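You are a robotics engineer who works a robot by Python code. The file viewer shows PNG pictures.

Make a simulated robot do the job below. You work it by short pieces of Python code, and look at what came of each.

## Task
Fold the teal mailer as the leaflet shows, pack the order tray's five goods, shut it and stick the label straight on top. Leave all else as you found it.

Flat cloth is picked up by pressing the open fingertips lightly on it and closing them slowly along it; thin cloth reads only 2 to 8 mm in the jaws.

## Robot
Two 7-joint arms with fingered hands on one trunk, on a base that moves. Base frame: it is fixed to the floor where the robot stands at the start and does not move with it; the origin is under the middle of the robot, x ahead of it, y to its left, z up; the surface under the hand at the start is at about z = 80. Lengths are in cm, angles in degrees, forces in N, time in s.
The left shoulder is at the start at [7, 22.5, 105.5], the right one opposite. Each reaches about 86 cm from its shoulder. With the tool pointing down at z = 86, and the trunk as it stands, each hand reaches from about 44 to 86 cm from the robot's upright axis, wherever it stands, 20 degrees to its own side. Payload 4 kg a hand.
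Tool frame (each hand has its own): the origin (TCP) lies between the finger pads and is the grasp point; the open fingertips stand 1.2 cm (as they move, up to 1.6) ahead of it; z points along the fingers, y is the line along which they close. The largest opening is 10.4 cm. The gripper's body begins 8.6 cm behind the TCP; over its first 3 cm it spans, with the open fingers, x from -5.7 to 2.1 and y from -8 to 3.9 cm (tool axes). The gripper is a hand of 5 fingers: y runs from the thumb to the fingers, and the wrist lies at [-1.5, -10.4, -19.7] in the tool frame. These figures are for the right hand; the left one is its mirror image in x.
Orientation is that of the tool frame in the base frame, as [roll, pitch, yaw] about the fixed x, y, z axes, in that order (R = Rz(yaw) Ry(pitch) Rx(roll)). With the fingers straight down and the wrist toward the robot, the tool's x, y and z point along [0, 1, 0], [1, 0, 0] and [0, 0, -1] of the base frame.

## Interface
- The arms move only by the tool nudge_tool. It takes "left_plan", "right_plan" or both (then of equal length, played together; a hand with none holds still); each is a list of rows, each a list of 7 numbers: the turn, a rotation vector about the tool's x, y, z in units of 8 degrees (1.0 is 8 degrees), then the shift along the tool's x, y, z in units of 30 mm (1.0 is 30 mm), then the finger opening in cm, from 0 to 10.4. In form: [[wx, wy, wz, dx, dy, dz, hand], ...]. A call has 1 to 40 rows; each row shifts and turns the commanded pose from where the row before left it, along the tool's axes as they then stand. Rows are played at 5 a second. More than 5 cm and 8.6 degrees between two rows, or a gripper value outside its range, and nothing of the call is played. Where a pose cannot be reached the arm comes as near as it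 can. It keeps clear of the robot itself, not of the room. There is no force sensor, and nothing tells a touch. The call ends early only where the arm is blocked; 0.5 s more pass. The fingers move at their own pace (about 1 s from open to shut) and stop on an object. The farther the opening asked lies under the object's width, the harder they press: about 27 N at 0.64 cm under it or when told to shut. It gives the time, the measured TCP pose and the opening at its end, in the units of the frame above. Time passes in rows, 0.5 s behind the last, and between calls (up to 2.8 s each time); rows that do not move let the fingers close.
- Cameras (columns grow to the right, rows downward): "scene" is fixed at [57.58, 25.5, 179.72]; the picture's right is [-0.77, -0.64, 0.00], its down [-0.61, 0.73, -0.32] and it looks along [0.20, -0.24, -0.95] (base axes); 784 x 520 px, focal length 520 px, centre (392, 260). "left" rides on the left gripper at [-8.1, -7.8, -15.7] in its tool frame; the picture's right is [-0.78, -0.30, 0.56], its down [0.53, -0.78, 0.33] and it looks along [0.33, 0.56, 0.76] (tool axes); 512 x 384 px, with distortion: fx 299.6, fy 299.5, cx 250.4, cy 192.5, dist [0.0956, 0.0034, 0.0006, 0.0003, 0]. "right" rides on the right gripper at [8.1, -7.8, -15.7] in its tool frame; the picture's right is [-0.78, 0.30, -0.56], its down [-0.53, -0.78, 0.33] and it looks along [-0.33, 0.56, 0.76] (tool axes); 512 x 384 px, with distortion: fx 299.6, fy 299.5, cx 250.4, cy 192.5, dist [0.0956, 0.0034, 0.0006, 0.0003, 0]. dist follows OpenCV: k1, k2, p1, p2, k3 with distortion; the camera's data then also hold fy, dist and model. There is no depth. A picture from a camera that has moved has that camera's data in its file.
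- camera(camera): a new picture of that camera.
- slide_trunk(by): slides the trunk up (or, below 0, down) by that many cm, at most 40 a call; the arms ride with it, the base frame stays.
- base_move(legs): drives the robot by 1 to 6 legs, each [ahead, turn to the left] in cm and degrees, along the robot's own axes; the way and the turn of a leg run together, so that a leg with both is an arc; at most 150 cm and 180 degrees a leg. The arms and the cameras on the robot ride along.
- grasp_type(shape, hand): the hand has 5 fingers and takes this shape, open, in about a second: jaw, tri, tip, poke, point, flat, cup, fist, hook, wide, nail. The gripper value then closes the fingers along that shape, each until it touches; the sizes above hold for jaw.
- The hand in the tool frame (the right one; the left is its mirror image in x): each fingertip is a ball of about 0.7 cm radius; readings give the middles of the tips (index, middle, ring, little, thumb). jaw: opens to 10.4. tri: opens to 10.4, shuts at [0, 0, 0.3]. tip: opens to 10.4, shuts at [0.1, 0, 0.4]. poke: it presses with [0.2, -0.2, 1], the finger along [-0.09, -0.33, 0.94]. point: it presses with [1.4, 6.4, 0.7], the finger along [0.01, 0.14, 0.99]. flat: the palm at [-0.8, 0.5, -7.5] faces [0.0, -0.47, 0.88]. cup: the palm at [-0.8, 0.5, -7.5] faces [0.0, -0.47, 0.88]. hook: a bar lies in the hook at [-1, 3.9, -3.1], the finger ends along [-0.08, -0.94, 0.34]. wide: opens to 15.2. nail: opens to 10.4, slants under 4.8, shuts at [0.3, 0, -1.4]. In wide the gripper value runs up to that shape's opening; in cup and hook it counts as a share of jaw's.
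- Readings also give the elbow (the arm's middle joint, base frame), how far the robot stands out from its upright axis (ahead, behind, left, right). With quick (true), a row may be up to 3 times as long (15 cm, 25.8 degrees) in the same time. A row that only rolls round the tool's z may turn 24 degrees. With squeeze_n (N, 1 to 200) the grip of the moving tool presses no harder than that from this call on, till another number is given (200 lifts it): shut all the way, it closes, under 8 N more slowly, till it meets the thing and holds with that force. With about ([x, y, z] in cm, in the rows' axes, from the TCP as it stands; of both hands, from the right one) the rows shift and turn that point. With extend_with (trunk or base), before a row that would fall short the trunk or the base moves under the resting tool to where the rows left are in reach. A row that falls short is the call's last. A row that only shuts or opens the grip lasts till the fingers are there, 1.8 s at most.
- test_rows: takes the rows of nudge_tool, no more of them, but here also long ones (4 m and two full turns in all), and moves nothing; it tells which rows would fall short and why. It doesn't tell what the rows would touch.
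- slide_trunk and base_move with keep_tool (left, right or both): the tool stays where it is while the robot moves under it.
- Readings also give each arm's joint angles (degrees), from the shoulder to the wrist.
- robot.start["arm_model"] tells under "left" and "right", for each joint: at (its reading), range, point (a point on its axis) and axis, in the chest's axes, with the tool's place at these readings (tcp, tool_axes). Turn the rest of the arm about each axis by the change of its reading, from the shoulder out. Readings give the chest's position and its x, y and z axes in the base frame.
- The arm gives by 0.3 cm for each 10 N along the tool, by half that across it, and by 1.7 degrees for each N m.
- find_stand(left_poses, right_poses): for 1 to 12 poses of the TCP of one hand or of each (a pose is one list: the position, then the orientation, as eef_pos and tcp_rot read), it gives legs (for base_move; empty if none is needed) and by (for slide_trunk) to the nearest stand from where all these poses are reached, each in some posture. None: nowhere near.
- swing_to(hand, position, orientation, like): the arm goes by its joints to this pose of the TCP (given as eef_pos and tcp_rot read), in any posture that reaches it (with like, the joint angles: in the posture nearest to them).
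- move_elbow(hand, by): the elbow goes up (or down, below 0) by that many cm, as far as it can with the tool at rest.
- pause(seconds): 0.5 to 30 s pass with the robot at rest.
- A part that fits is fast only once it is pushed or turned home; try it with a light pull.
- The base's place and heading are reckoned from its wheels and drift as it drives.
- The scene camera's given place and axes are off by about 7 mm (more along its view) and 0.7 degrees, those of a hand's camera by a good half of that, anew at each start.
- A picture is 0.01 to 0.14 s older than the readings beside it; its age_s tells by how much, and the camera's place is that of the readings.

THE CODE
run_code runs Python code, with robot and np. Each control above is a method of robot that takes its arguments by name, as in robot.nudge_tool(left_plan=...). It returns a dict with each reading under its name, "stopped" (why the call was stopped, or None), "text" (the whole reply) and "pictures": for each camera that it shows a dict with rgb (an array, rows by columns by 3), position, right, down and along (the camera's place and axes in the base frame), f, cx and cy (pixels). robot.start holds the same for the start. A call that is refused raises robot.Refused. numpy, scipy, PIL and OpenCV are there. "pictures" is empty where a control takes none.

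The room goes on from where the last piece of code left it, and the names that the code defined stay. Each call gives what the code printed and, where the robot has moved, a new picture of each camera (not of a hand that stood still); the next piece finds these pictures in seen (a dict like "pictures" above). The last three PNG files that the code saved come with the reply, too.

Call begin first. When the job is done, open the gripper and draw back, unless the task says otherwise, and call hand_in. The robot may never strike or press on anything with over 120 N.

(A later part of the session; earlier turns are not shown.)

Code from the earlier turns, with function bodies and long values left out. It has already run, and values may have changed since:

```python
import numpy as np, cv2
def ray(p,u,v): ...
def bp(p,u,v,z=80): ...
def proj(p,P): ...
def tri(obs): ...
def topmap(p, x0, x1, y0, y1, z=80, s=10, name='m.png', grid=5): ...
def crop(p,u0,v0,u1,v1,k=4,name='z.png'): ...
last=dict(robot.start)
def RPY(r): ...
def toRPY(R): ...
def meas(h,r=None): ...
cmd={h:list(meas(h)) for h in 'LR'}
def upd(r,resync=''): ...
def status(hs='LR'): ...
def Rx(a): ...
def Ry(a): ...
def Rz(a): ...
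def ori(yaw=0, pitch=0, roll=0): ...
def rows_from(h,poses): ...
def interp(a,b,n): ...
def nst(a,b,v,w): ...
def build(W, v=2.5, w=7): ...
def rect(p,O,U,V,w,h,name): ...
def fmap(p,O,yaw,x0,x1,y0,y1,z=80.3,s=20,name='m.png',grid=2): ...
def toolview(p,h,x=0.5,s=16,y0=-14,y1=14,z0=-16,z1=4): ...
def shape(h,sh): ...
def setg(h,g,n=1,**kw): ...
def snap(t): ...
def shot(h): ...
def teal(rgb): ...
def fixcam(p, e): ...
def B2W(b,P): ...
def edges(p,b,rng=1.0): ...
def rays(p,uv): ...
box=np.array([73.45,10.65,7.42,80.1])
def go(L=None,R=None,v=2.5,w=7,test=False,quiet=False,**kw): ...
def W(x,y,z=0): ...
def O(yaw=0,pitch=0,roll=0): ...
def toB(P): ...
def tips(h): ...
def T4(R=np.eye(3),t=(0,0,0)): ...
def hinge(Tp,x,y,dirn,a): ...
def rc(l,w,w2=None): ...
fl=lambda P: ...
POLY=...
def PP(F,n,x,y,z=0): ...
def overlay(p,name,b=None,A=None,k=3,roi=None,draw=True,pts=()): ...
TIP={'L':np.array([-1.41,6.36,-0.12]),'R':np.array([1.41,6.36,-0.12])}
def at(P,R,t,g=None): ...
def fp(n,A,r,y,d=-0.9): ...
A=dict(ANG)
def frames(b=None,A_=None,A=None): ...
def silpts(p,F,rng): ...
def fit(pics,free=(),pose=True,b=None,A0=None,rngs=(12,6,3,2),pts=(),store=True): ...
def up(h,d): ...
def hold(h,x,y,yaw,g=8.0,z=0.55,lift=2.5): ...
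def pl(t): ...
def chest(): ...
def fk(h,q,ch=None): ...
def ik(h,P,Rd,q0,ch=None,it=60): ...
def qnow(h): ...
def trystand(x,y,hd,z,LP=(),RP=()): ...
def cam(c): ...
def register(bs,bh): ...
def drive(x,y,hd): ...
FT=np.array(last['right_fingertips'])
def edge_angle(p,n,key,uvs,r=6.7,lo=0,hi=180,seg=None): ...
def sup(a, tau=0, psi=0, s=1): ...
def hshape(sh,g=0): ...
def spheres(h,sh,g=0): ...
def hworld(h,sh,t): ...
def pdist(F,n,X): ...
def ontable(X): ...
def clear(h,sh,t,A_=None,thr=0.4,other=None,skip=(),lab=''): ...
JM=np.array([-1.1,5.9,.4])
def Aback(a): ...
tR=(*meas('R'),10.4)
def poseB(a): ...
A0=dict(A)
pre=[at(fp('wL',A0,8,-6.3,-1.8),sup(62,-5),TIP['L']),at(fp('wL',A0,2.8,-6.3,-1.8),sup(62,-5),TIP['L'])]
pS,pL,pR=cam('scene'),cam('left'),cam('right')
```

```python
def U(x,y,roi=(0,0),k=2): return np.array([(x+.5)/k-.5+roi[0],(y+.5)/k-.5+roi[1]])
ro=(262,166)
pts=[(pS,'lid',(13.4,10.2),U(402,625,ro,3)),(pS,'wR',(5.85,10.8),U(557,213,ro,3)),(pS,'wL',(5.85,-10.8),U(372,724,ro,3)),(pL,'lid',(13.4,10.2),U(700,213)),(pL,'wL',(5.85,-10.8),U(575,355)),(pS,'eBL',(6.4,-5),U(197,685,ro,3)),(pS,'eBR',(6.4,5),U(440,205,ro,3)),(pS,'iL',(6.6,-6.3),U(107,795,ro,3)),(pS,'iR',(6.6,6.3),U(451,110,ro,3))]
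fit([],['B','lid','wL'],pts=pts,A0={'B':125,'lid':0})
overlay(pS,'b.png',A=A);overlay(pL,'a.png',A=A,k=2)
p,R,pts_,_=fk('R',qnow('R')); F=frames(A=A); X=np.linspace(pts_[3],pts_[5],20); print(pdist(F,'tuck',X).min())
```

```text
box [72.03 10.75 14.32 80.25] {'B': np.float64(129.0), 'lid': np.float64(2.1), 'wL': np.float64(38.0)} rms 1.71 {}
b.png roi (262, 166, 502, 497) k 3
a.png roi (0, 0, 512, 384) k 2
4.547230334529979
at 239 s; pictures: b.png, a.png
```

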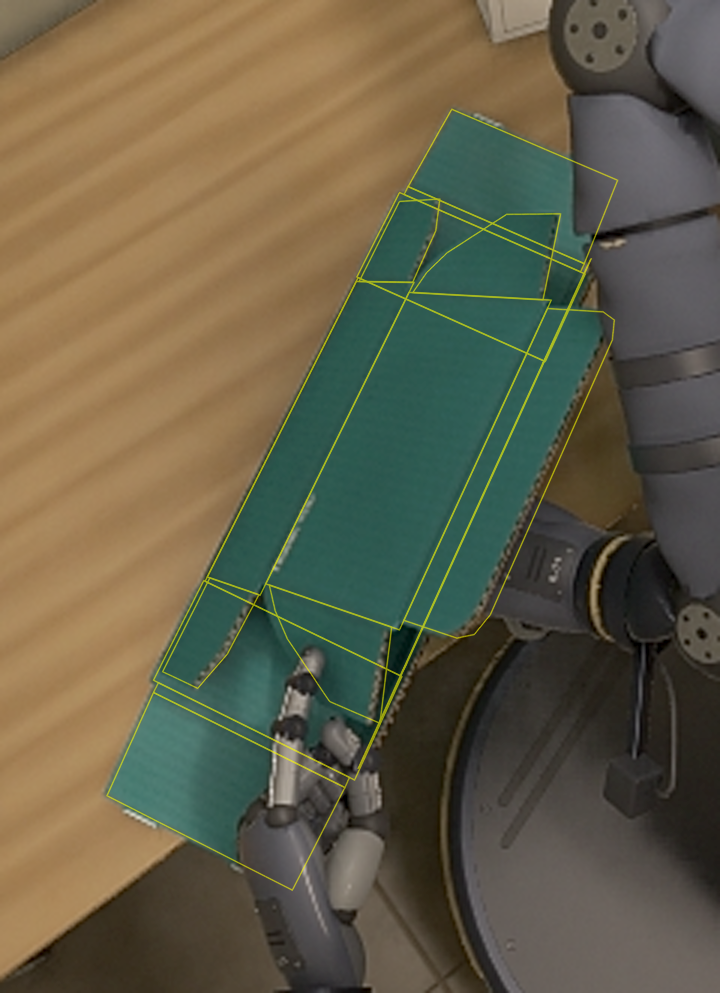

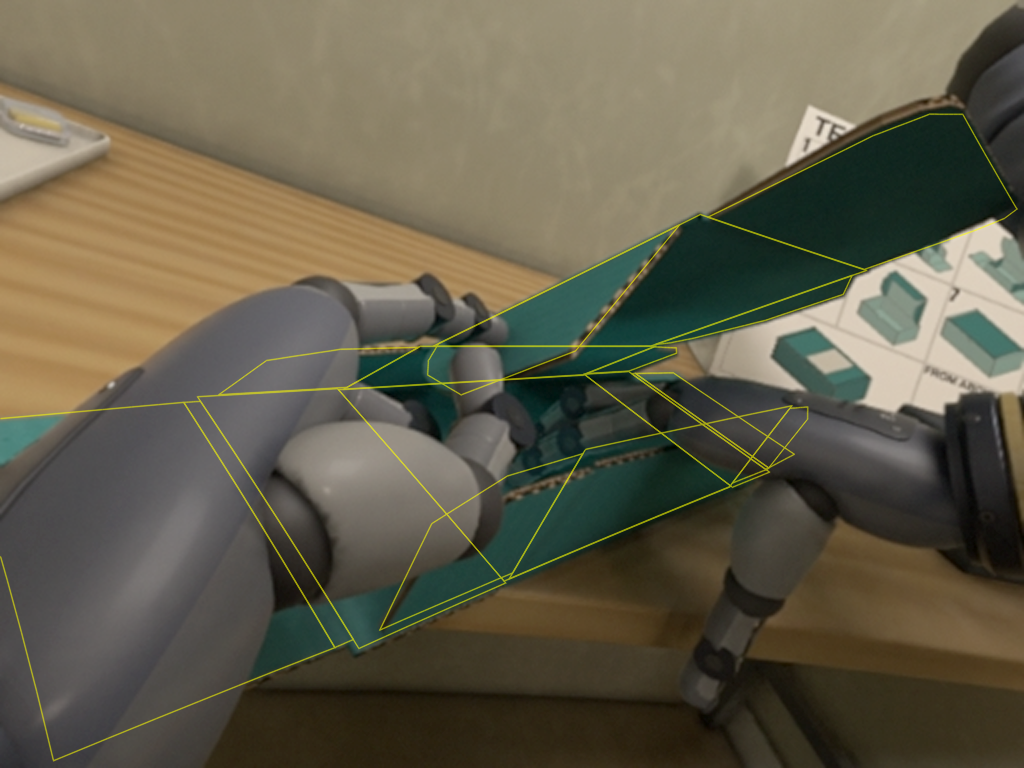

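```python
print((np.linalg.inv(frames(A=A)['wL'])@[*tips('L')[0],1])[:3])
def AbackR(a):
    u=max(0,(a-82)/47); return {**A,'B':a,'lid':2+u*5,'wL':14+u*22}
def poseB(a,d=-0.9): return at(fp('wL',AbackR(a),2.6,-5.8,d),sup(min(a+10,95+(a-85)*0.4),-12,max(0,a-85)*0.45),TIP['L'])
go(L=[poseB(a) for a in (120,110,100,90,82)]+[poseB(80,-2)],v=1.0)
pS,pL=cam('scene'),cam('left')
upd(robot.move_elbow(hand='right',by=-11)); status('R')
p,R,pts_,_=fk('R',qnow('R'));X=np.linspace(pts_[3],pts_[5],20)
print([round(pdist(frames(A={**A,'B':a,'lid':7}),'tuck',X).min(),1) for a in (110,120,130,140)])
fit([cam('scene'),cam('left')],['B','lid','wL'],A0={'B':80,'lid':2,'wL':18})
overlay(cam('scene'),'b.png',A=A);overlay(cam('left'),'a.png',A=A,k=2)
```

```text
[ 3.08 -6.19 -1.13]
L pos [72.24 25.95 90.92] rpy [ -48.5   89.6 -136.2] open 0.03 err [-0.04  0.2  -0.14] 0.4 q [-16, 36, -5, 109, 126, -41, -4] elb [31.0, 50.0, 92.0]
R pos [63.56 13.75 79.99] rpy [166.6  -0.1 110.4] open 10.09 err [0.16 0.24 0.63] 1.4 q [49, 18, -110, 128, -10, -100, 95] elb [65.0, -20.0, 97.0]
[np.float64(16.0), np.float64(11.7), np.float64(7.7), np.float64(4.9)]
box [71.71 10.76 14.05 80.25] {'B': np.float64(76.8), 'lid': np.float64(3.4), 'wL': np.float64(17.6)} rms 0.42 {'floor': 9, 'F': 27, 'tuck': 19, 'eFL': 18, 'eFR': 20, 'eBL': 1, 'eBR': 8, 'wL': 16, 'wR': 15, 'oL': 5, 'iL': 2, 'oR': 5, 'iR': 25}
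b.png roi (254, 161, 504, 498) k 3
a.png roi (0, 0, 512, 384) k 2
at 244 s; pictures: scene, left, b.png, a.png
```

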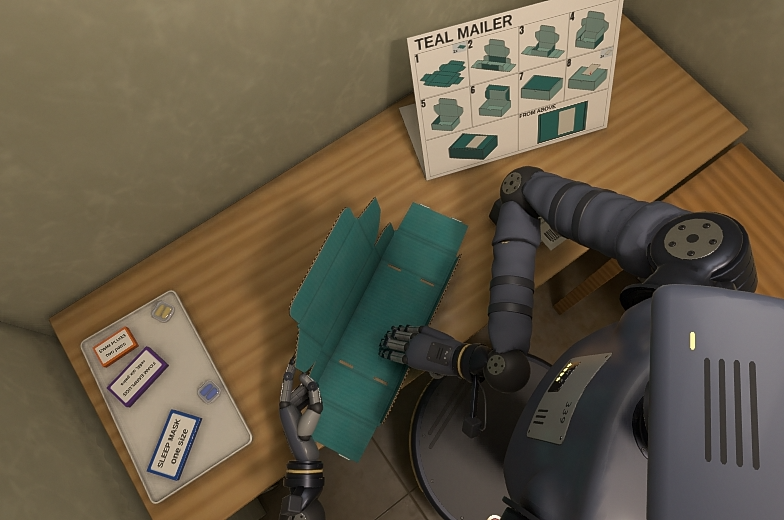

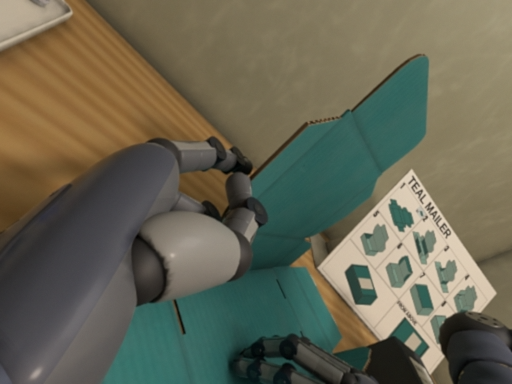

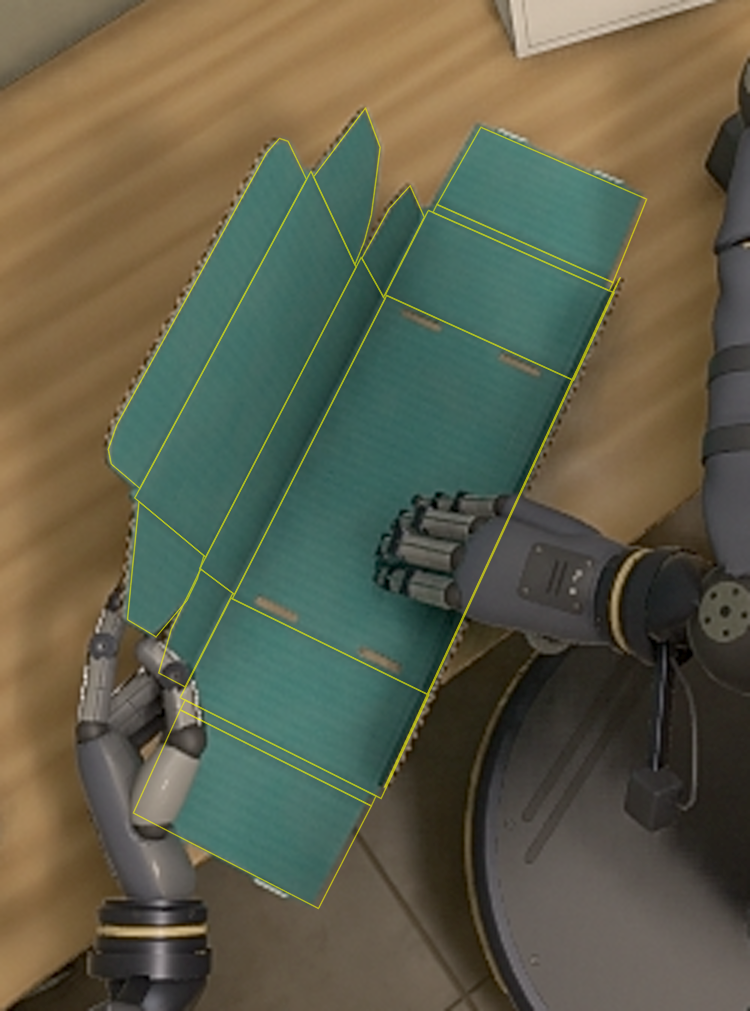

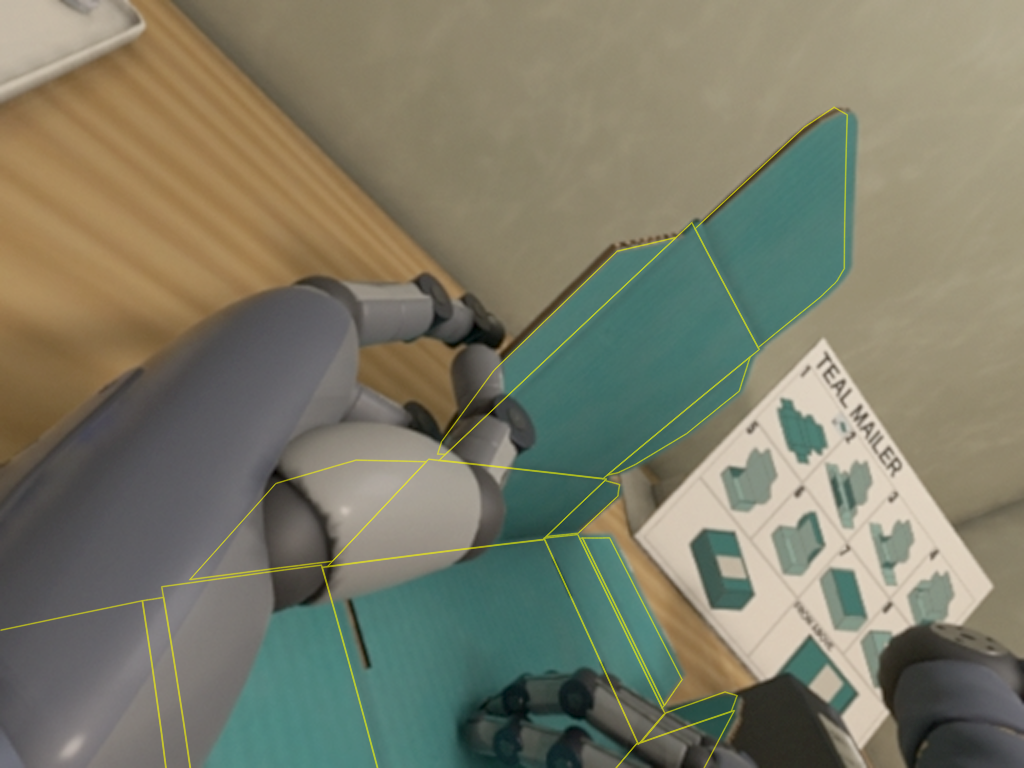

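```python
def AbackR(a):
    u=max(0,(a-78)/51); return {**A,'B':a,'lid':3+u*5,'wL':17+u*15}
def poseB(a,d=-0.9): return at(fp('wL',AbackR(a),2.4,-5.8,d),sup(min(a+10,95+(a-85)*0.35),-12,max(0,a-85)*0.5),TIP['L'])
for a in (130,141):
    tR=(*meas('R'),10.4); clear('R','jaw',tR,AbackR(a),skip=('floor','table'),lab=a); clear('L','point',poseB(a),AbackR(a),other=('R','jaw',tR),lab=a)
path=[poseB(a) for a in (82,90,98,106,114,121,128,135,141)]
if go(L=path,test=True): go(L=path,v=1.0)
pS,pL=cam('scene'),cam('left'); status('R')
overlay(pS,'b.png',A=AbackR(141));overlay(pL,'a.png',A=AbackR(141),k=2)
```

```text
130 R F:palm 0.4
130 L eFL:mid2 0.2,mid3 0.2 | wL:idx3 0.1,th2 0.2
141 R F:palm 0.4 | lid:mid1 -0.9,ring1 -0.9,palm -0.9 | tuck:flange -1.5,palm -0.1
141 L eFL:mid2 -0.5,ring2 0.3,th2 0.4 | wL:idx3 0.1
every row is in reach
L pos [59.41 22.81 83.91] rpy [146.6  53.6  65.6] open 0.03 err [0.01 0.26 0.25] 0.9 q [-47, 26, 2, 128, 106, -30, -38] elb [16.0, 44.0, 97.0]
R pos [63.47 13.6  80.02] rpy [166.5  -0.1 110.2] open 10.11 err [0.07 0.09 0.66] 1.5 q [48, 18, -110, 128, -11, -100, 96] elb [65.0, -20.0, 97.0]
b.png roi (262, 167, 524, 498) k 3
a.png roi (0, 0, 512, 384) k 2
at 248 s; pictures: scene, left, b.png, a.png
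```

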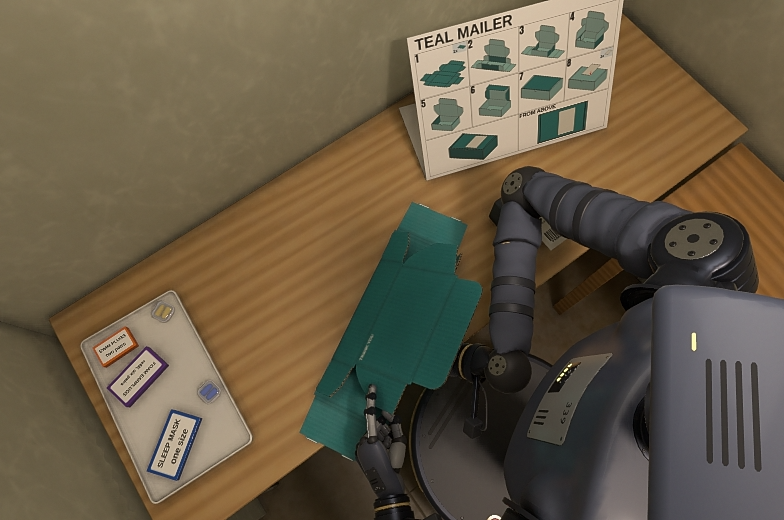

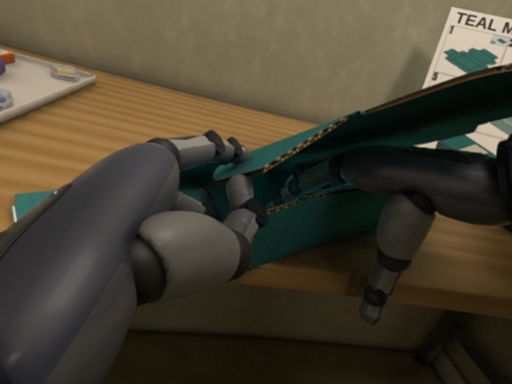

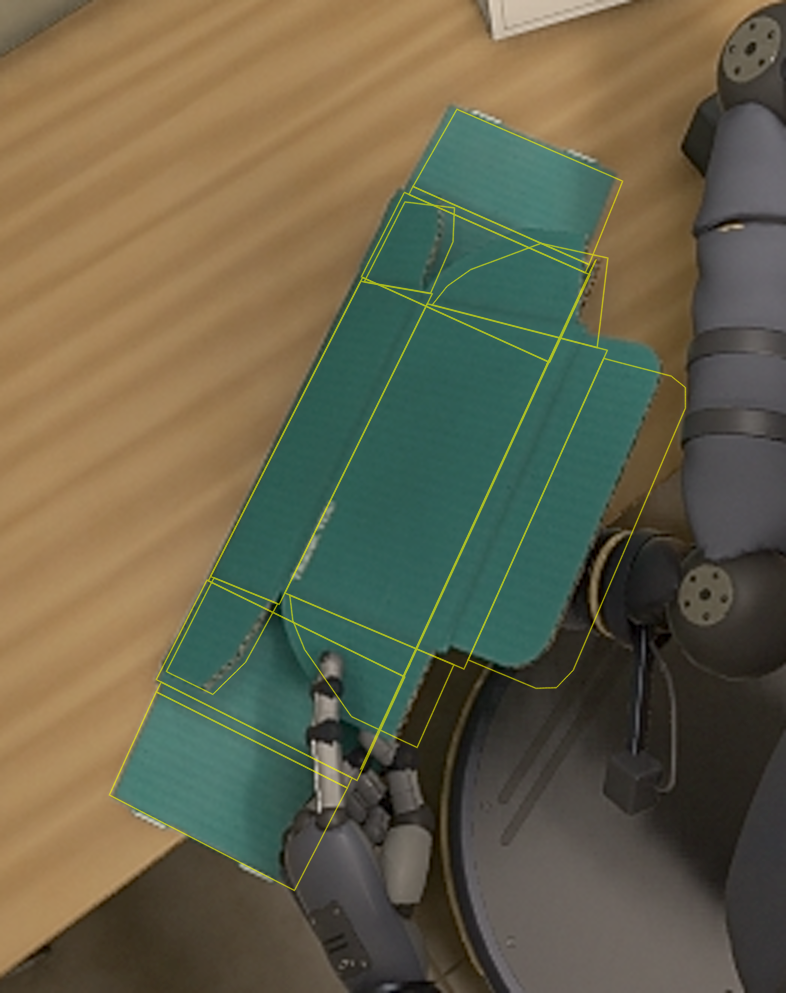

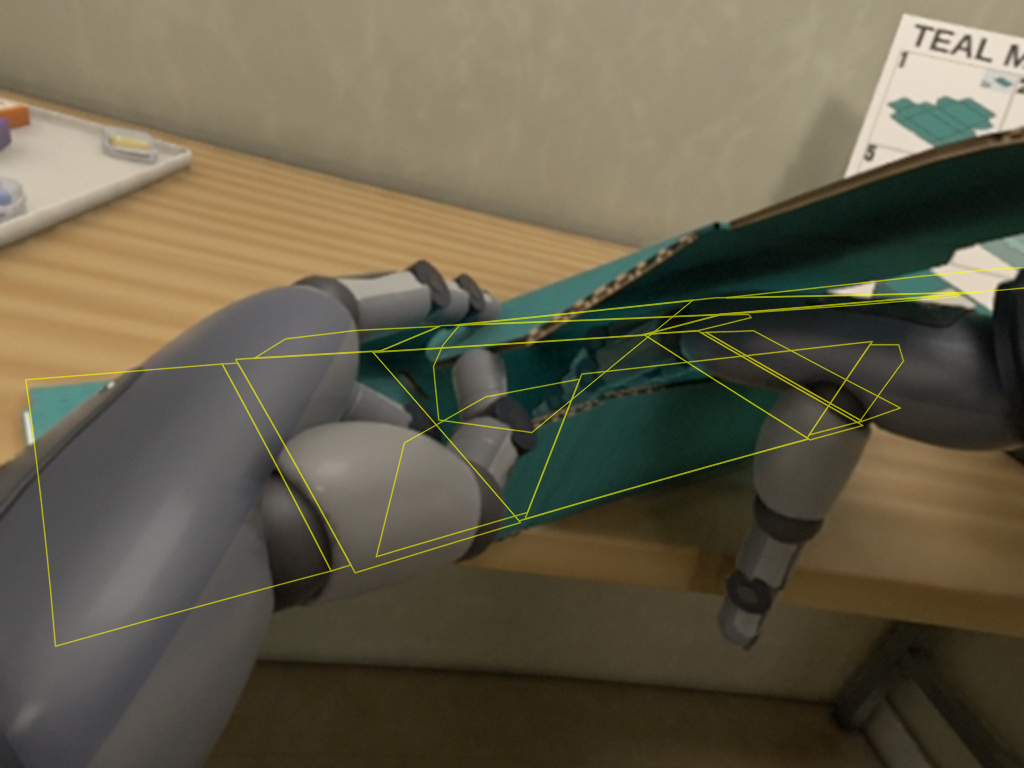

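```python
go(L=[poseB(a) for a in (132,122,112,102,92,84)]+[poseB(82,-2)],v=1.0)
go(L=(cmd['L'][0]+Rz(box[2])@[0,6,1],),v=1.2)
pS,pL,pR=cam('scene'),cam('left'),cam('right')
fit([pS,pL],['B','lid','wL','F'],A0={'B':84,'lid':2,'wL':18,'F':80})
overlay(pS,'b.png',A=A);overlay(pL,'a.png',A=A,k=2)
```

```text
L pos [71.35 25.69 90.84] rpy [99.6 87.8 11.4] open 9.63 err [-0.05  0.2  -0.17] 0.3 q [-17, 34, -4, 110, 126, -42, -6] elb [30.0, 49.0, 92.0]
L pos [69.92 31.45 91.99] rpy [99.8 88.1 11.8] open 9.63 err [-0.02  0.14 -0.02] 0.1 q [-22, 38, 5, 108, 132, -49, -8] elb [28.0, 51.0, 94.0]
box [71.85 10.73 14.89 80.25] {'B': np.float64(88.9), 'lid': np.float64(2.0), 'wL': np.float64(1.1), 'F': np.float64(83.4)} rms 0.42 {'F': 10, 'tuck': 17, 'eFL': 5, 'eFR': 9, 'eBL': 3, 'wL': 18, 'wR': 9, 'iL': 11, 'iR': 33, 'eBR': 3}
b.png roi (264, 167, 502, 498) k 3
a.png roi (0, 0, 512, 384) k 2
at 255 s; pictures: scene, left, b.png, a.png
```

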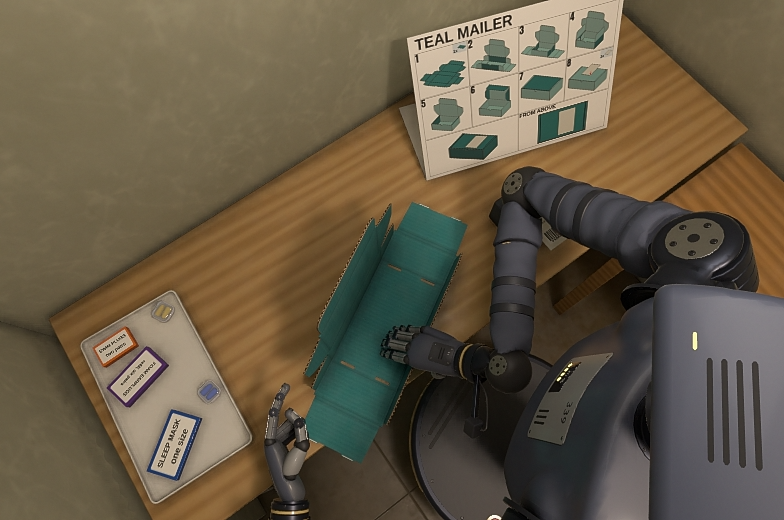

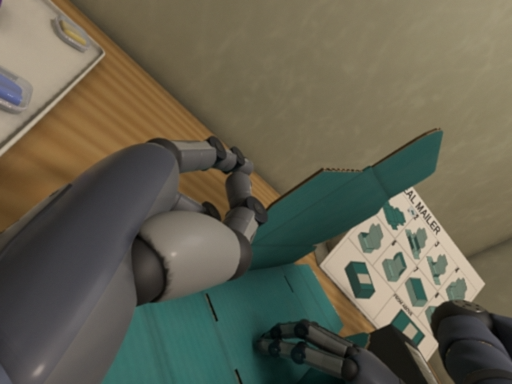

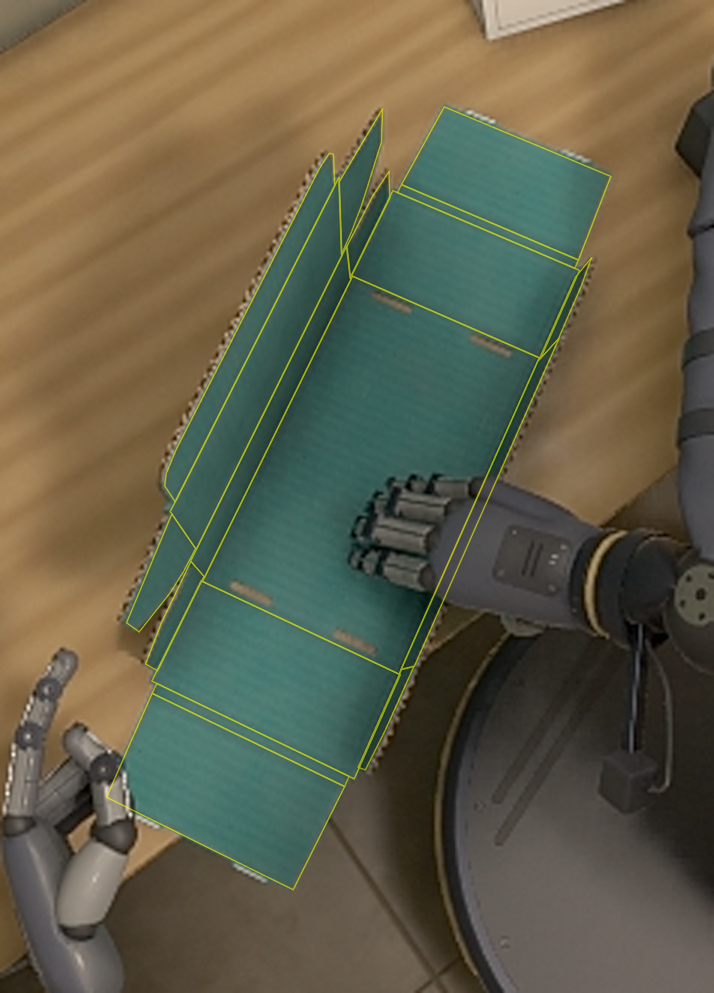

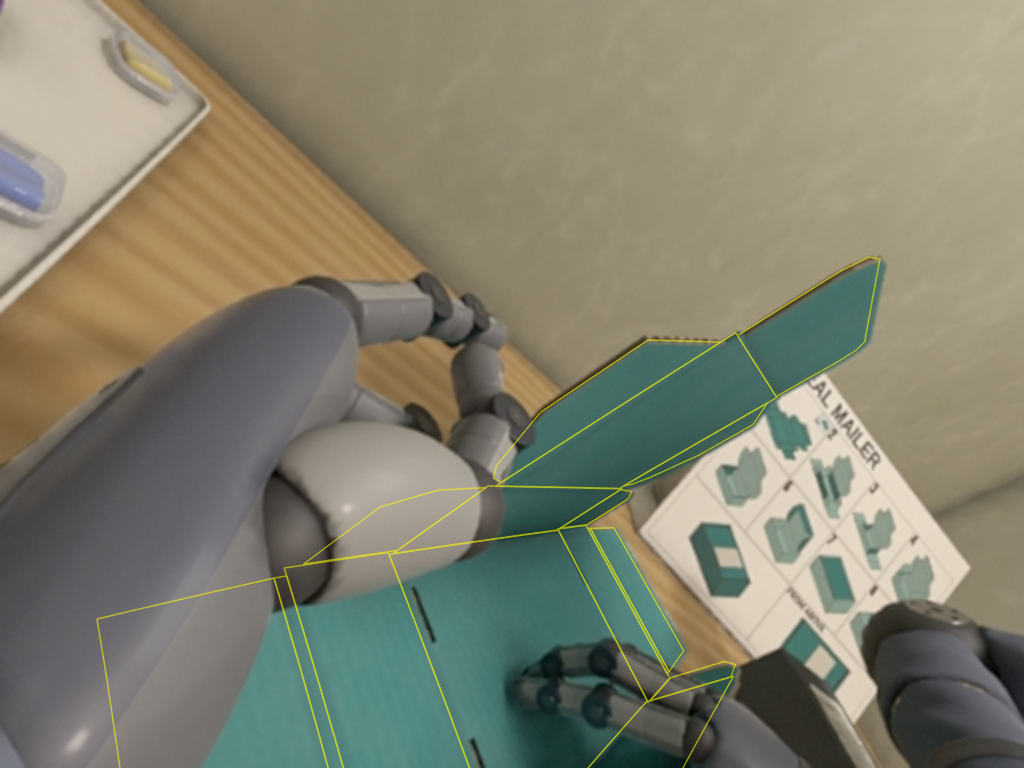

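```python
go(R=[(cmd['R'][0]+Rz(box[2])@[0.5,0,1.5],),(cmd['R'][0]+Rz(box[2])@[0.5,0,8],),(W(-6,-3,13),O(15,-5))],v=1.2)
go(L=[(cmd['L'][0]+[0,2,5],),at(W(-3,24,12),O(-70,10),TIP['L'])],v=2)
shape('R','flat')
pS,pL,pR=cam('scene'),cam('left'),cam('right')
fit([pS,pL,pR],['B','lid','wL','F'],rngs=(5,3,2))
overlay(pS,'b.png',A=A)
def earpt(n,th,r=5.0,z=3.2,d=-0.9,A_=None):
    sg=1 if n in('eFL','eBR') else -1
    return fp(n,{**(A_ or A),n:th},r,sg*z,d)
def mind(h,sh,t,A_,skipf=('idx3',),panels=None):
    F=frames(A=A_); nm,X,r=hworld(h,sh,t); m=np.array([x not in skipf for x in nm]); best=(9,'')
    for n in (panels or POLY):
        d=(pdist(F,n,X)-r); d=np.where(m,d,9); i=d.argmin()
        if d[i]<best[0]: best=(round(d[i],1),n+':'+nm[i])
    return best
for n in ('eFL','eBL'):
    for th in (0,45,90,135):
        A_={**A,n:th}; 
        if n=='eBL': A_['eFL']=88
        res=[]
        for yaw in range(-110,1,15):
            for pit in (0,15,30):
                res.append((mind('L','point',at(earpt(n,th),O(yaw,pit),TIP['L']),A_,('idx3','idx2')),yaw,pit))
        res.sort(reverse=True); print(n,th,[(float(a[0]),y,p) for a,y,p in res[:12]])
```

```text
R pos [66.9   6.3  92.97] rpy [-174.6   -0.3  119.6] open 10.11 err [ 0.07  0.01 -0.28] 0.6 q [62, 34, -78, 142, 42, -97, 72] elb [68.0, -28.0, 106.0]
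L pos [60.31 38.99 90.81] rpy [170.3   0.1  34.7] open 9.63 err [-0.04 -0.02 -0.3 ] 0.4 q [-42, 53, 36, 136, 94, -66, -45] elb [24.0, 57.0, 103.0]
box [71.8  10.73 14.99 80.25] {'B': np.float64(89.5), 'lid': np.float64(0.9), 'wL': np.float64(-1.5), 'F': np.float64(84.0)} rms 0.44 {'F': 26, 'tuck': 15, 'eFL': 5, 'eBL': 13, 'wL': 15, 'wR': 12, 'iL': 22, 'iR': 30, 'floor': 15, 'eBR': 5, 'oL': 5, 'oR': 4}
b.png roi (264, 167, 502, 498) k 3
eFL 0 [(2.5, -5, 30), (2.5, -20, 30), (2.3, -35, 30), (1.9, -50, 30), (1.8, -5, 15), (1.8, -20, 15), (1.8, -35, 15), (1.6, -50, 15), (1.6, -65, 30), (1.4, -65, 15), (1.3, -80, 30), (1.2, -20, 0)]
eFL 45 [(2.6, -35, 30), (2.3, -20, 30), (2.2, -50, 30), (2.2, -65, 30), (2.2, -80, 30), (2.0, -50, 15), (2.0, -95, 30), (1.9, -5, 30), (1.9, -35, 15), (1.9, -65, 15), (1.9, -80, 15), (1.7, -95, 15)]
eFL 90 [(2.4, -65, 30), (2.4, -80, 30), (2.2, -50, 30), (2.2, -95, 15), (2.1, -80, 15), (2.1, -95, 30), (1.9, -65, 15), (1.6, -35, 30), (1.6, -50, 15), (1.5, -95, 0), (1.5, -80, 0), (1.4, -65, 0)]
eFL 135 [(2.3, -95, 30), (1.8, -80, 30), (1.8, -95, 15), (1.5, -80, 15), (1.4, -95, 0), (1.2, -80, 0), (1.0, -65, 30), (1.0, -65, 15), (0.8, -65, 0), (0.2, -110, 30), (0.0, -110, 0), (-0.0, -50, 30)]
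eBL 0 [(1.7, -110, 30), (1.6, -110, 15), (1.4, -95, 30), (1.4, -95, 15), (1.3, -5, 30), (1.3, -20, 30), (1.3, -110, 0), (1.2, -80, 15), (1.2, -95, 0), (1.1, -35, 30), (1.1, -65, 15), (1.1, -80, 30)]
eBL 45 [(2.6, -110, 30), (2.1, -110, 15), (2.0, -95, 30), (2.0, -95, 15), (1.9, -80, 30), (1.8, -80, 15), (1.7, -65, 30), (1.6, -65, 15), (1.4, -50, 30), (1.4, -50, 15), (1.4, -80, 0), (1.3, -95, 0)]
eBL 90 [(2.1, -65, 15), (2.1, -80, 15), (2.0, -50, 15), (1.9, -50, 30), (1.9, -95, 30), (1.9, -110, 30), (1.9, -65, 30), (1.9, -80, 30), (1.6, -35, 30), (1.5, -35, 15), (1.4, -50, 0), (1.4, -65, 0)]
eBL 135 [(1.4, -80, 30), (0.7, -65, 15), (0.6, -65, 30), (0.3, -35, 0), (0.3, -50, 0), (0.2, -95, 30), (-0.0, -20, 0), (-0.4, -80, 15), (-0.5, -65, 0), (-0.5, -50, 15), (-0.6, -50, 30), (-0.6, -5, 0)]
at 264 s; pictures: scene, right, left, b.png
```

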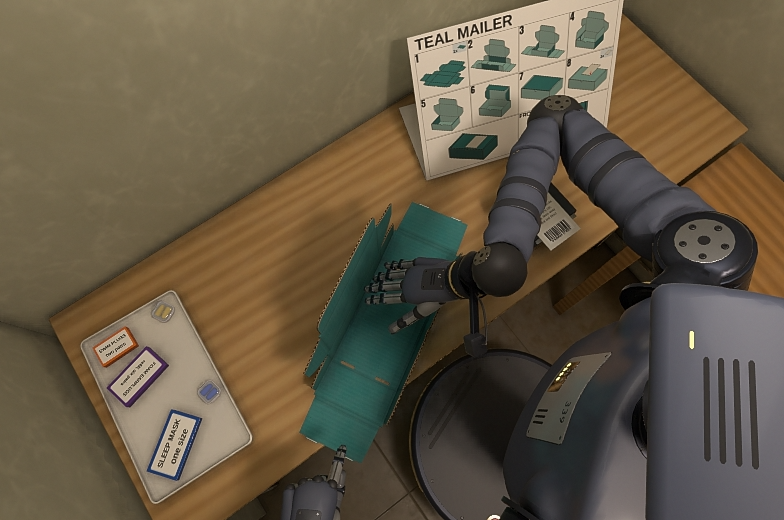

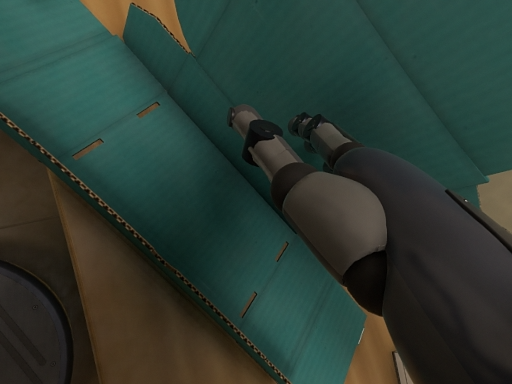

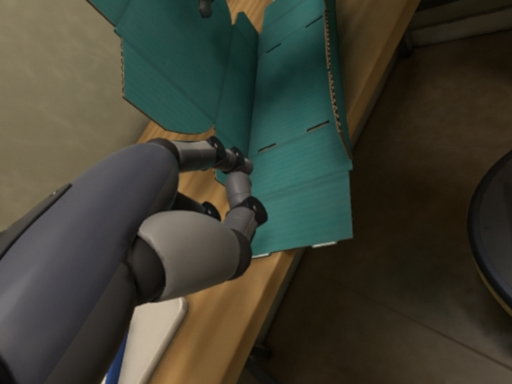

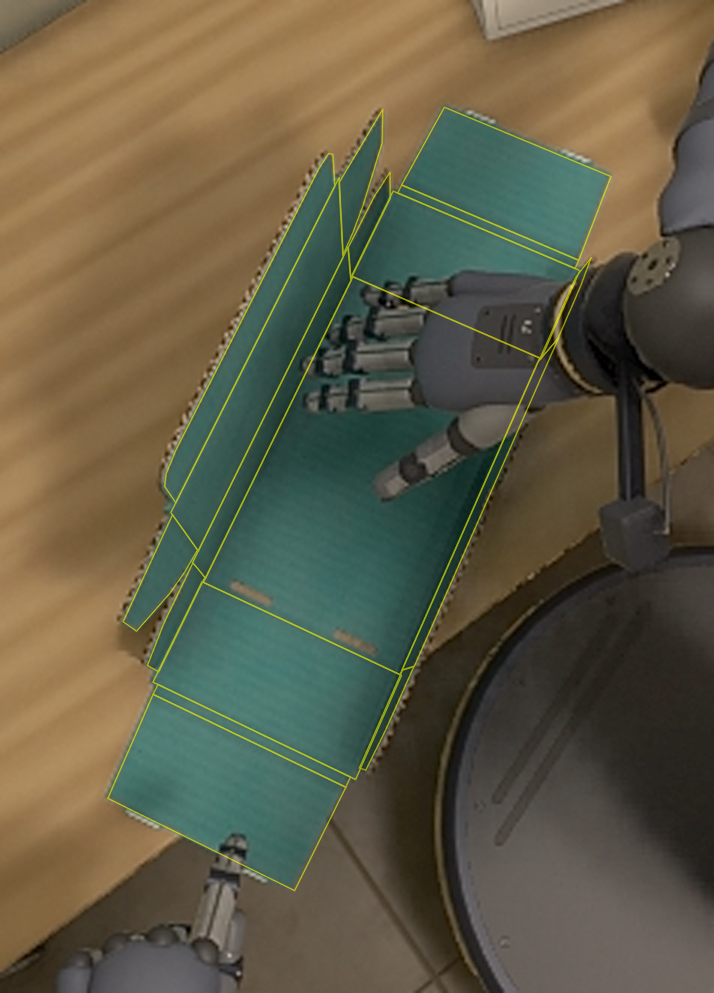

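```python
FM={'R':FT[1],'L':FT[1]*[-1,1,1]}
def holdflat(h,x,y,yaw,z=-0.8,pit=-17,top=10):
    Rr=O(yaw,pit)
    go(**{h:[at(W(x-0.5,y,top),Rr,FM[h]),at(W(x,y,2),Rr,FM[h])]},v=2,quiet=True)
    go(**{h:at(W(x,y,z),Rr,FM[h])},v=0.7)
def lerp(x,xs,ys): return float(np.interp(x,xs,ys))
def earpose(n,th,d=-0.9,r=5.0):
    h=n[2]; s_=1 if h=='L' else -1
    yaw=lerp(th,[0,45,90,135],[-50,-60,-75,-88] if n[1]=='F' else [-95,-88,-75,-76])
    return at(earpt(n,th,r,3.3,d),O(s_*yaw,24),TIP[h])
holdflat('R',2.8,-3,10)
fit([cam('scene'),cam('left')],['F'],rngs=(4,2))
t0=earpose('eFL',0,-2.2)
path=[(t0[0]+[0,0,7],t0[1]),t0]+[earpose('eFL',a) for a in range(0,131,10)]
if go(L=path,test=True):
    go(L=path[:2],v=2); go(L=path[2:],v=1.0)
pS,pL,pR=cam('scene'),cam('left'),cam('right')
fit([pS],[],A0={'eFL':130},rngs=(5,3,2))
overlay(pS,'b.png',A=A);overlay(pR,'a.png',A=A,k=2)
```

```text
R pos [65.14  5.3  81.21] rpy [-164.9   -0.1  115. ] open 9.6 err [0.02 0.27 0.42] 1.9 q [51, 35, -88, 132, 32, -89, 73] elb [65.0, -29.0, 101.0]
box [72.01 10.83 14.62 80.25] {'F': np.float64(84.4)} rms 0.55 {'F': 18, 'tuck': 3, 'eFL': 5, 'eFR': 3, 'eBL': 6, 'wL': 13, 'wR': 11, 'iL': 16, 'iR': 18, 'floor': 8, 'eBR': 7, 'oL': 4}
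left hand would fall short: row 2, 3, 4, 5 (row 2: joint 4 at its end (1 is at the shoulder); short by 0.5 cm and 1.0 degrees; another posture of the arm reaches the last pose; with extend_with the robot looks for a place from which the rows are in reach)
left fingertips at the last pose, as now bent (base frame): [[67.1, 18.4, 83.9], [66.8, 27.4, 86.3], [68.1, 28.3, 86.8], [69.1, 28.9, 87.1], [65.5, 22.1, 85.1]]
box [71.98 10.78 14.86 80.25] {} rms 0.54 {'F': 11, 'tuck': 4, 'eFR': 3, 'eBL': 4, 'wL': 10, 'wR': 8, 'iL': 2, 'iR': 14}
b.png roi (263, 166, 501, 497) k 3
a.png roi (0, 0, 512, 384) k 2
at 267 s; pictures: scene, right, b.png, a.png
```

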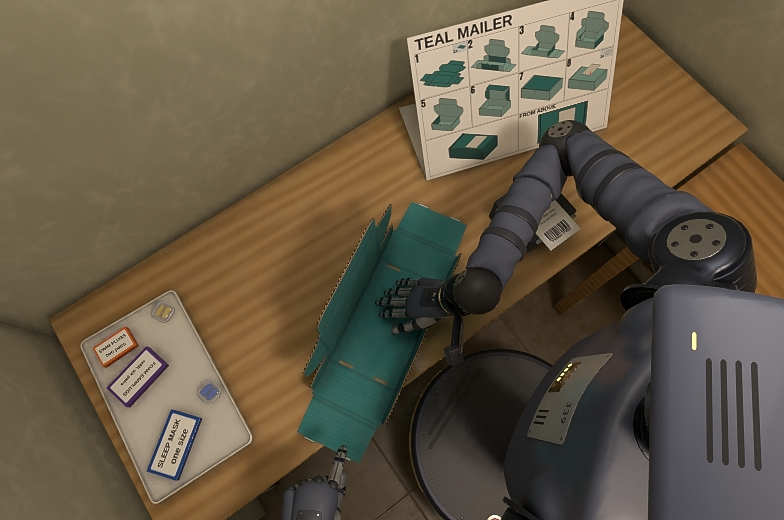

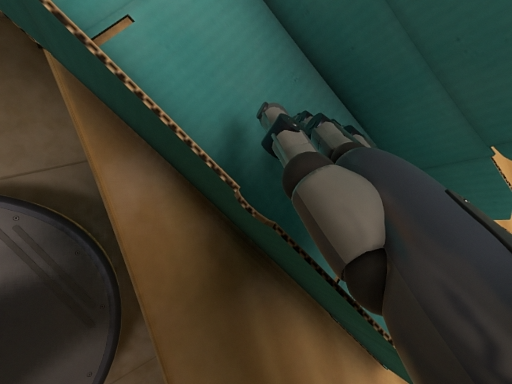

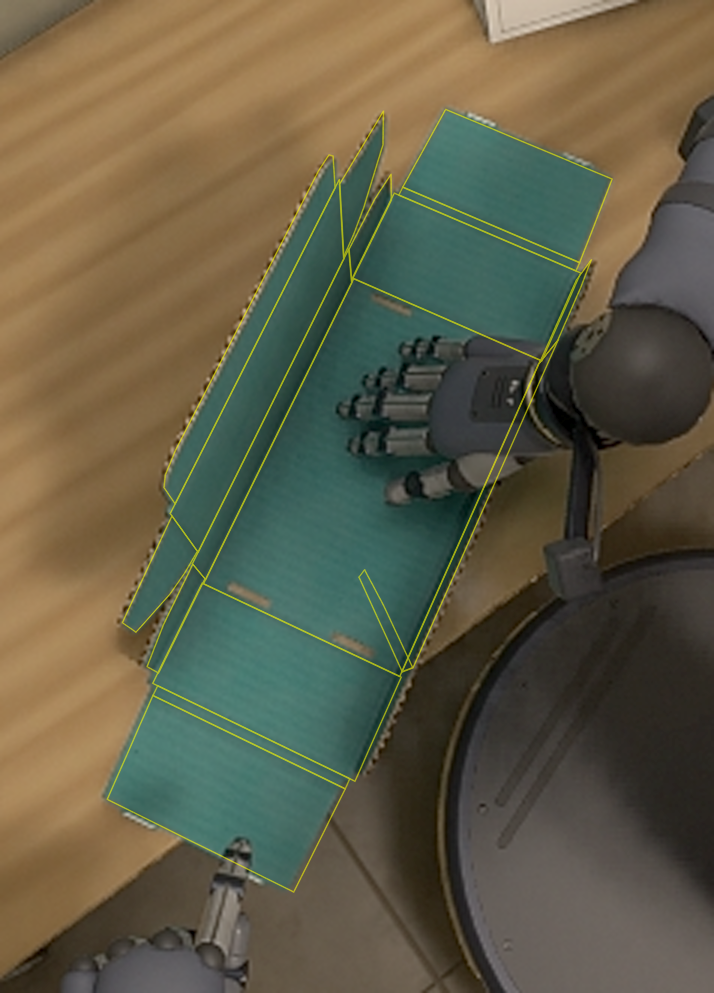

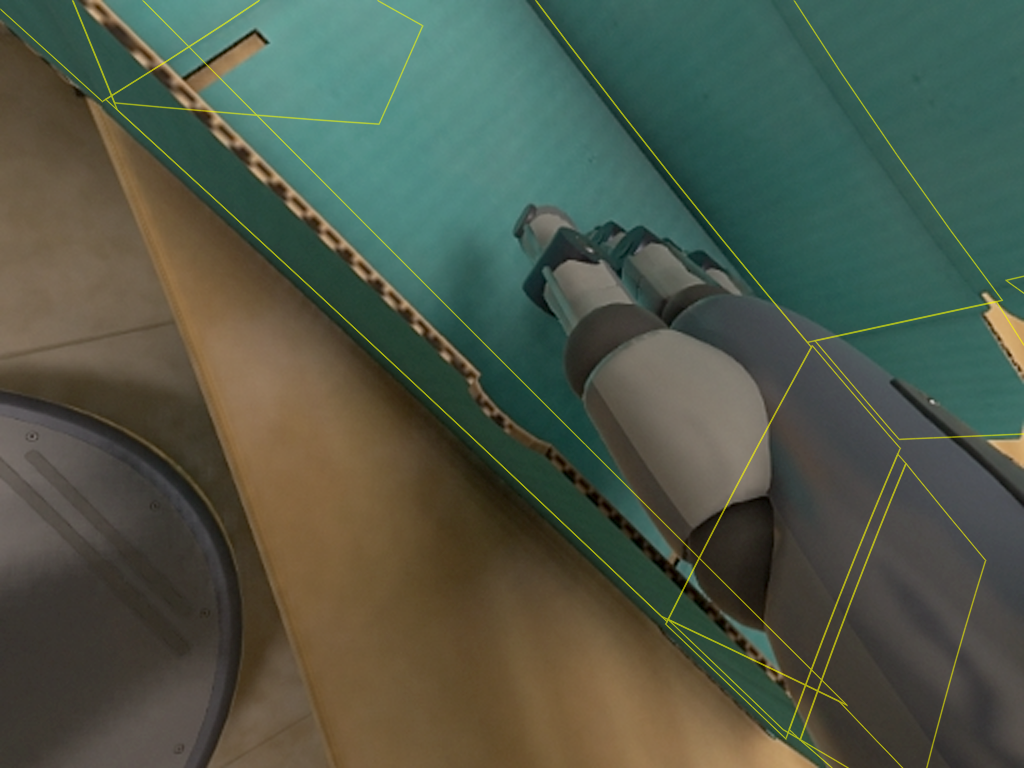

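```python
A['eFL']=0;A['F']=81
def earpose(n,th,d=-0.9,r=5.0):
    h=n[2]; s_=1 if h=='L' else -1
    yaw=lerp(th,[0,45,90,135],[-68,-72,-80,-88] if n[1]=='F' else [-95,-88,-75,-76])
    return at(earpt(n,th,r,3.3,d),O(s_*yaw,24),TIP[h])
t0=earpose('eFL',0,-2.0)
path=[(t0[0]+Rz(box[2])@[1,5,2],t0[1]),t0]+[earpose('eFL',a) for a in range(0,131,10)]
for a in (0,45,90,130): clear('L','point',earpose('eFL',a),{**A,'eFL':a},lab=a,other=('R','flat',(*meas('R'),0)))
if go(L=path,test=True):
    go(L=path[:2],v=2); go(L=path[2:],v=1.0)
    pS,pL,pR=cam('scene'),cam('left'),cam('right')
    fit([pS],[],A0={'eFL':130},rngs=(5,3,2))
    overlay(pS,'b.png',A=A);overlay(pL,'a.png',A=A,k=2)
```

```text
0 L eFL:idx2 -0.0,idx3 -0.0
45 L eFL:idx3 -0.0
90 L eFL:idx3 -0.0
130 L eFL:idx3 -0.0
every row is in reach
L pos [56.45 29.45 80.52] rpy [156.3   0.1  36.6] open 9.63 err [-0.05  0.25 -0.07] 0.4 q [-48, 29, 15, 133, 86, -53, -70] elb [17.0, 46.0, 98.0]
L pos [66.45 24.19 81.48] rpy [155.8   0.2  17.8] open 0.01 err [ 0.01  0.16 -0.11] 0.3 q [-11, 36, -8, 119, 86, -64, -62] elb [33.0, 50.0, 92.0]
box [71.93 10.76 14.84 80.25] {} rms 0.55 {'tuck': 4, 'eBL': 4, 'wL': 11, 'wR': 8, 'oL': 2, 'iR': 11}
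b.png roi (263, 166, 501, 497) k 3
a.png roi (0, 0, 512, 384) k 2
at 274 s; pictures: scene, right, left, b.png, a.png
```

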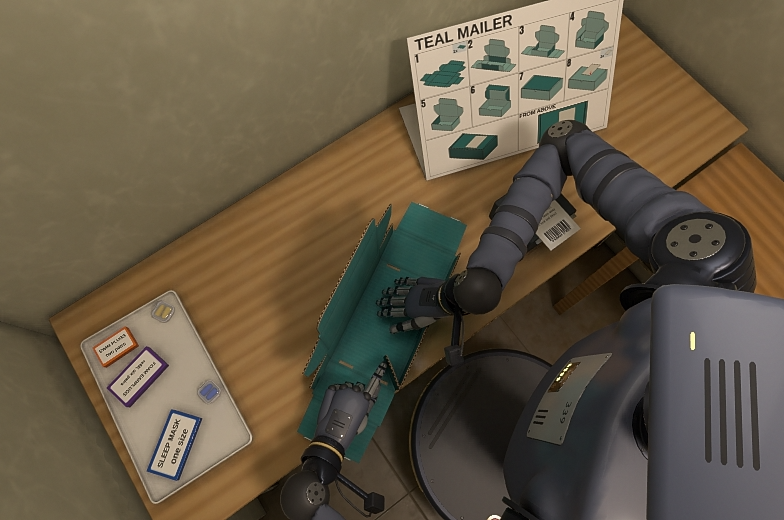

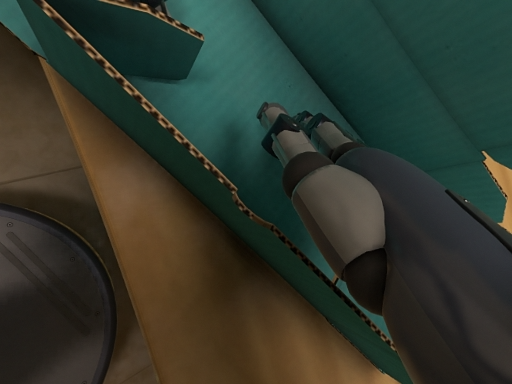

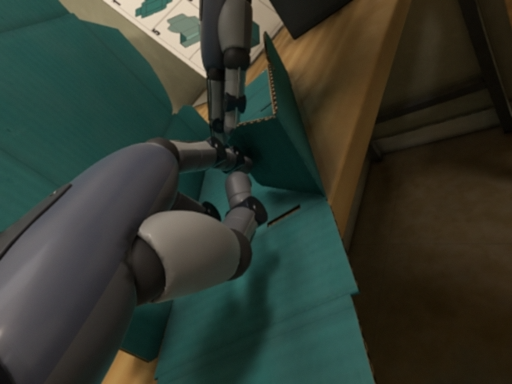

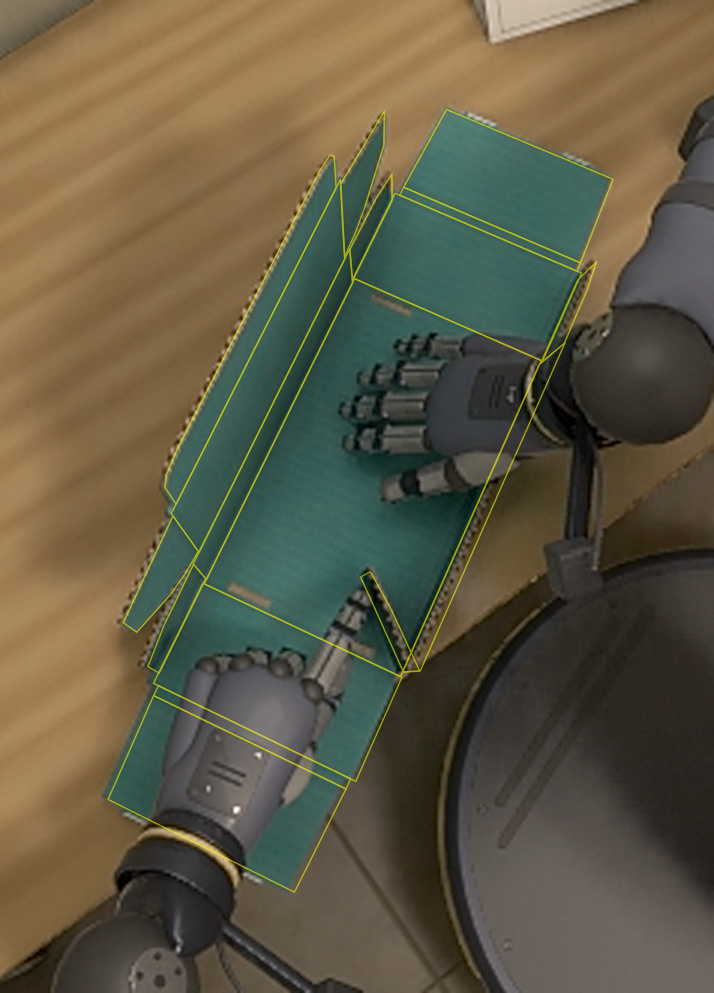

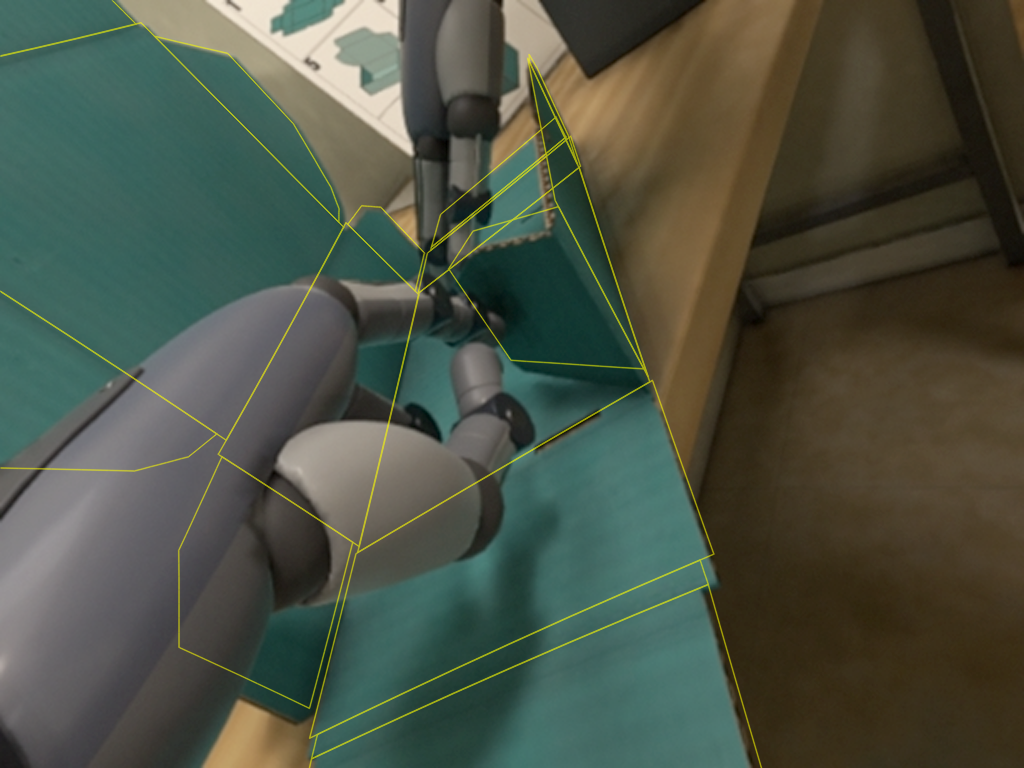

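```python
go(L=[earpose('eFL',a) for a in (120,105,90,75,62)],v=1.2)
go(L=(cmd['L'][0]+Rz(box[2])@[1,4,3],),v=1.5)
pS,pL,pR=cam('scene'),cam('left'),cam('right')
A['eFL']=85;A['F']=83
overlay(pS,'b.png',A=A,k=5,roi=(290,300,440,470));overlay(pL,'a.png',A=A,k=2)
```

```text
L pos [63.4  29.24 81.38] rpy [155.7   0.1  29.9] open 9.63 err [ 0.07  0.09 -0.15] 0.3 q [-28, 37, 6, 125, 87, -57, -63] elb [25.0, 50.0, 95.0]
L pos [63.16 33.36 84.57] rpy [155.7   0.1  29.9] open 9.63 err [-0.12  0.09  0.04] 0.3 q [-30, 40, 16, 125, 95, -62, -64] elb [25.0, 52.0, 97.0]
b.png roi (290, 300, 440, 470) k 5
a.png roi (0, 0, 512, 384) k 2
at 277 s; pictures: scene, left, b.png, a.png
```

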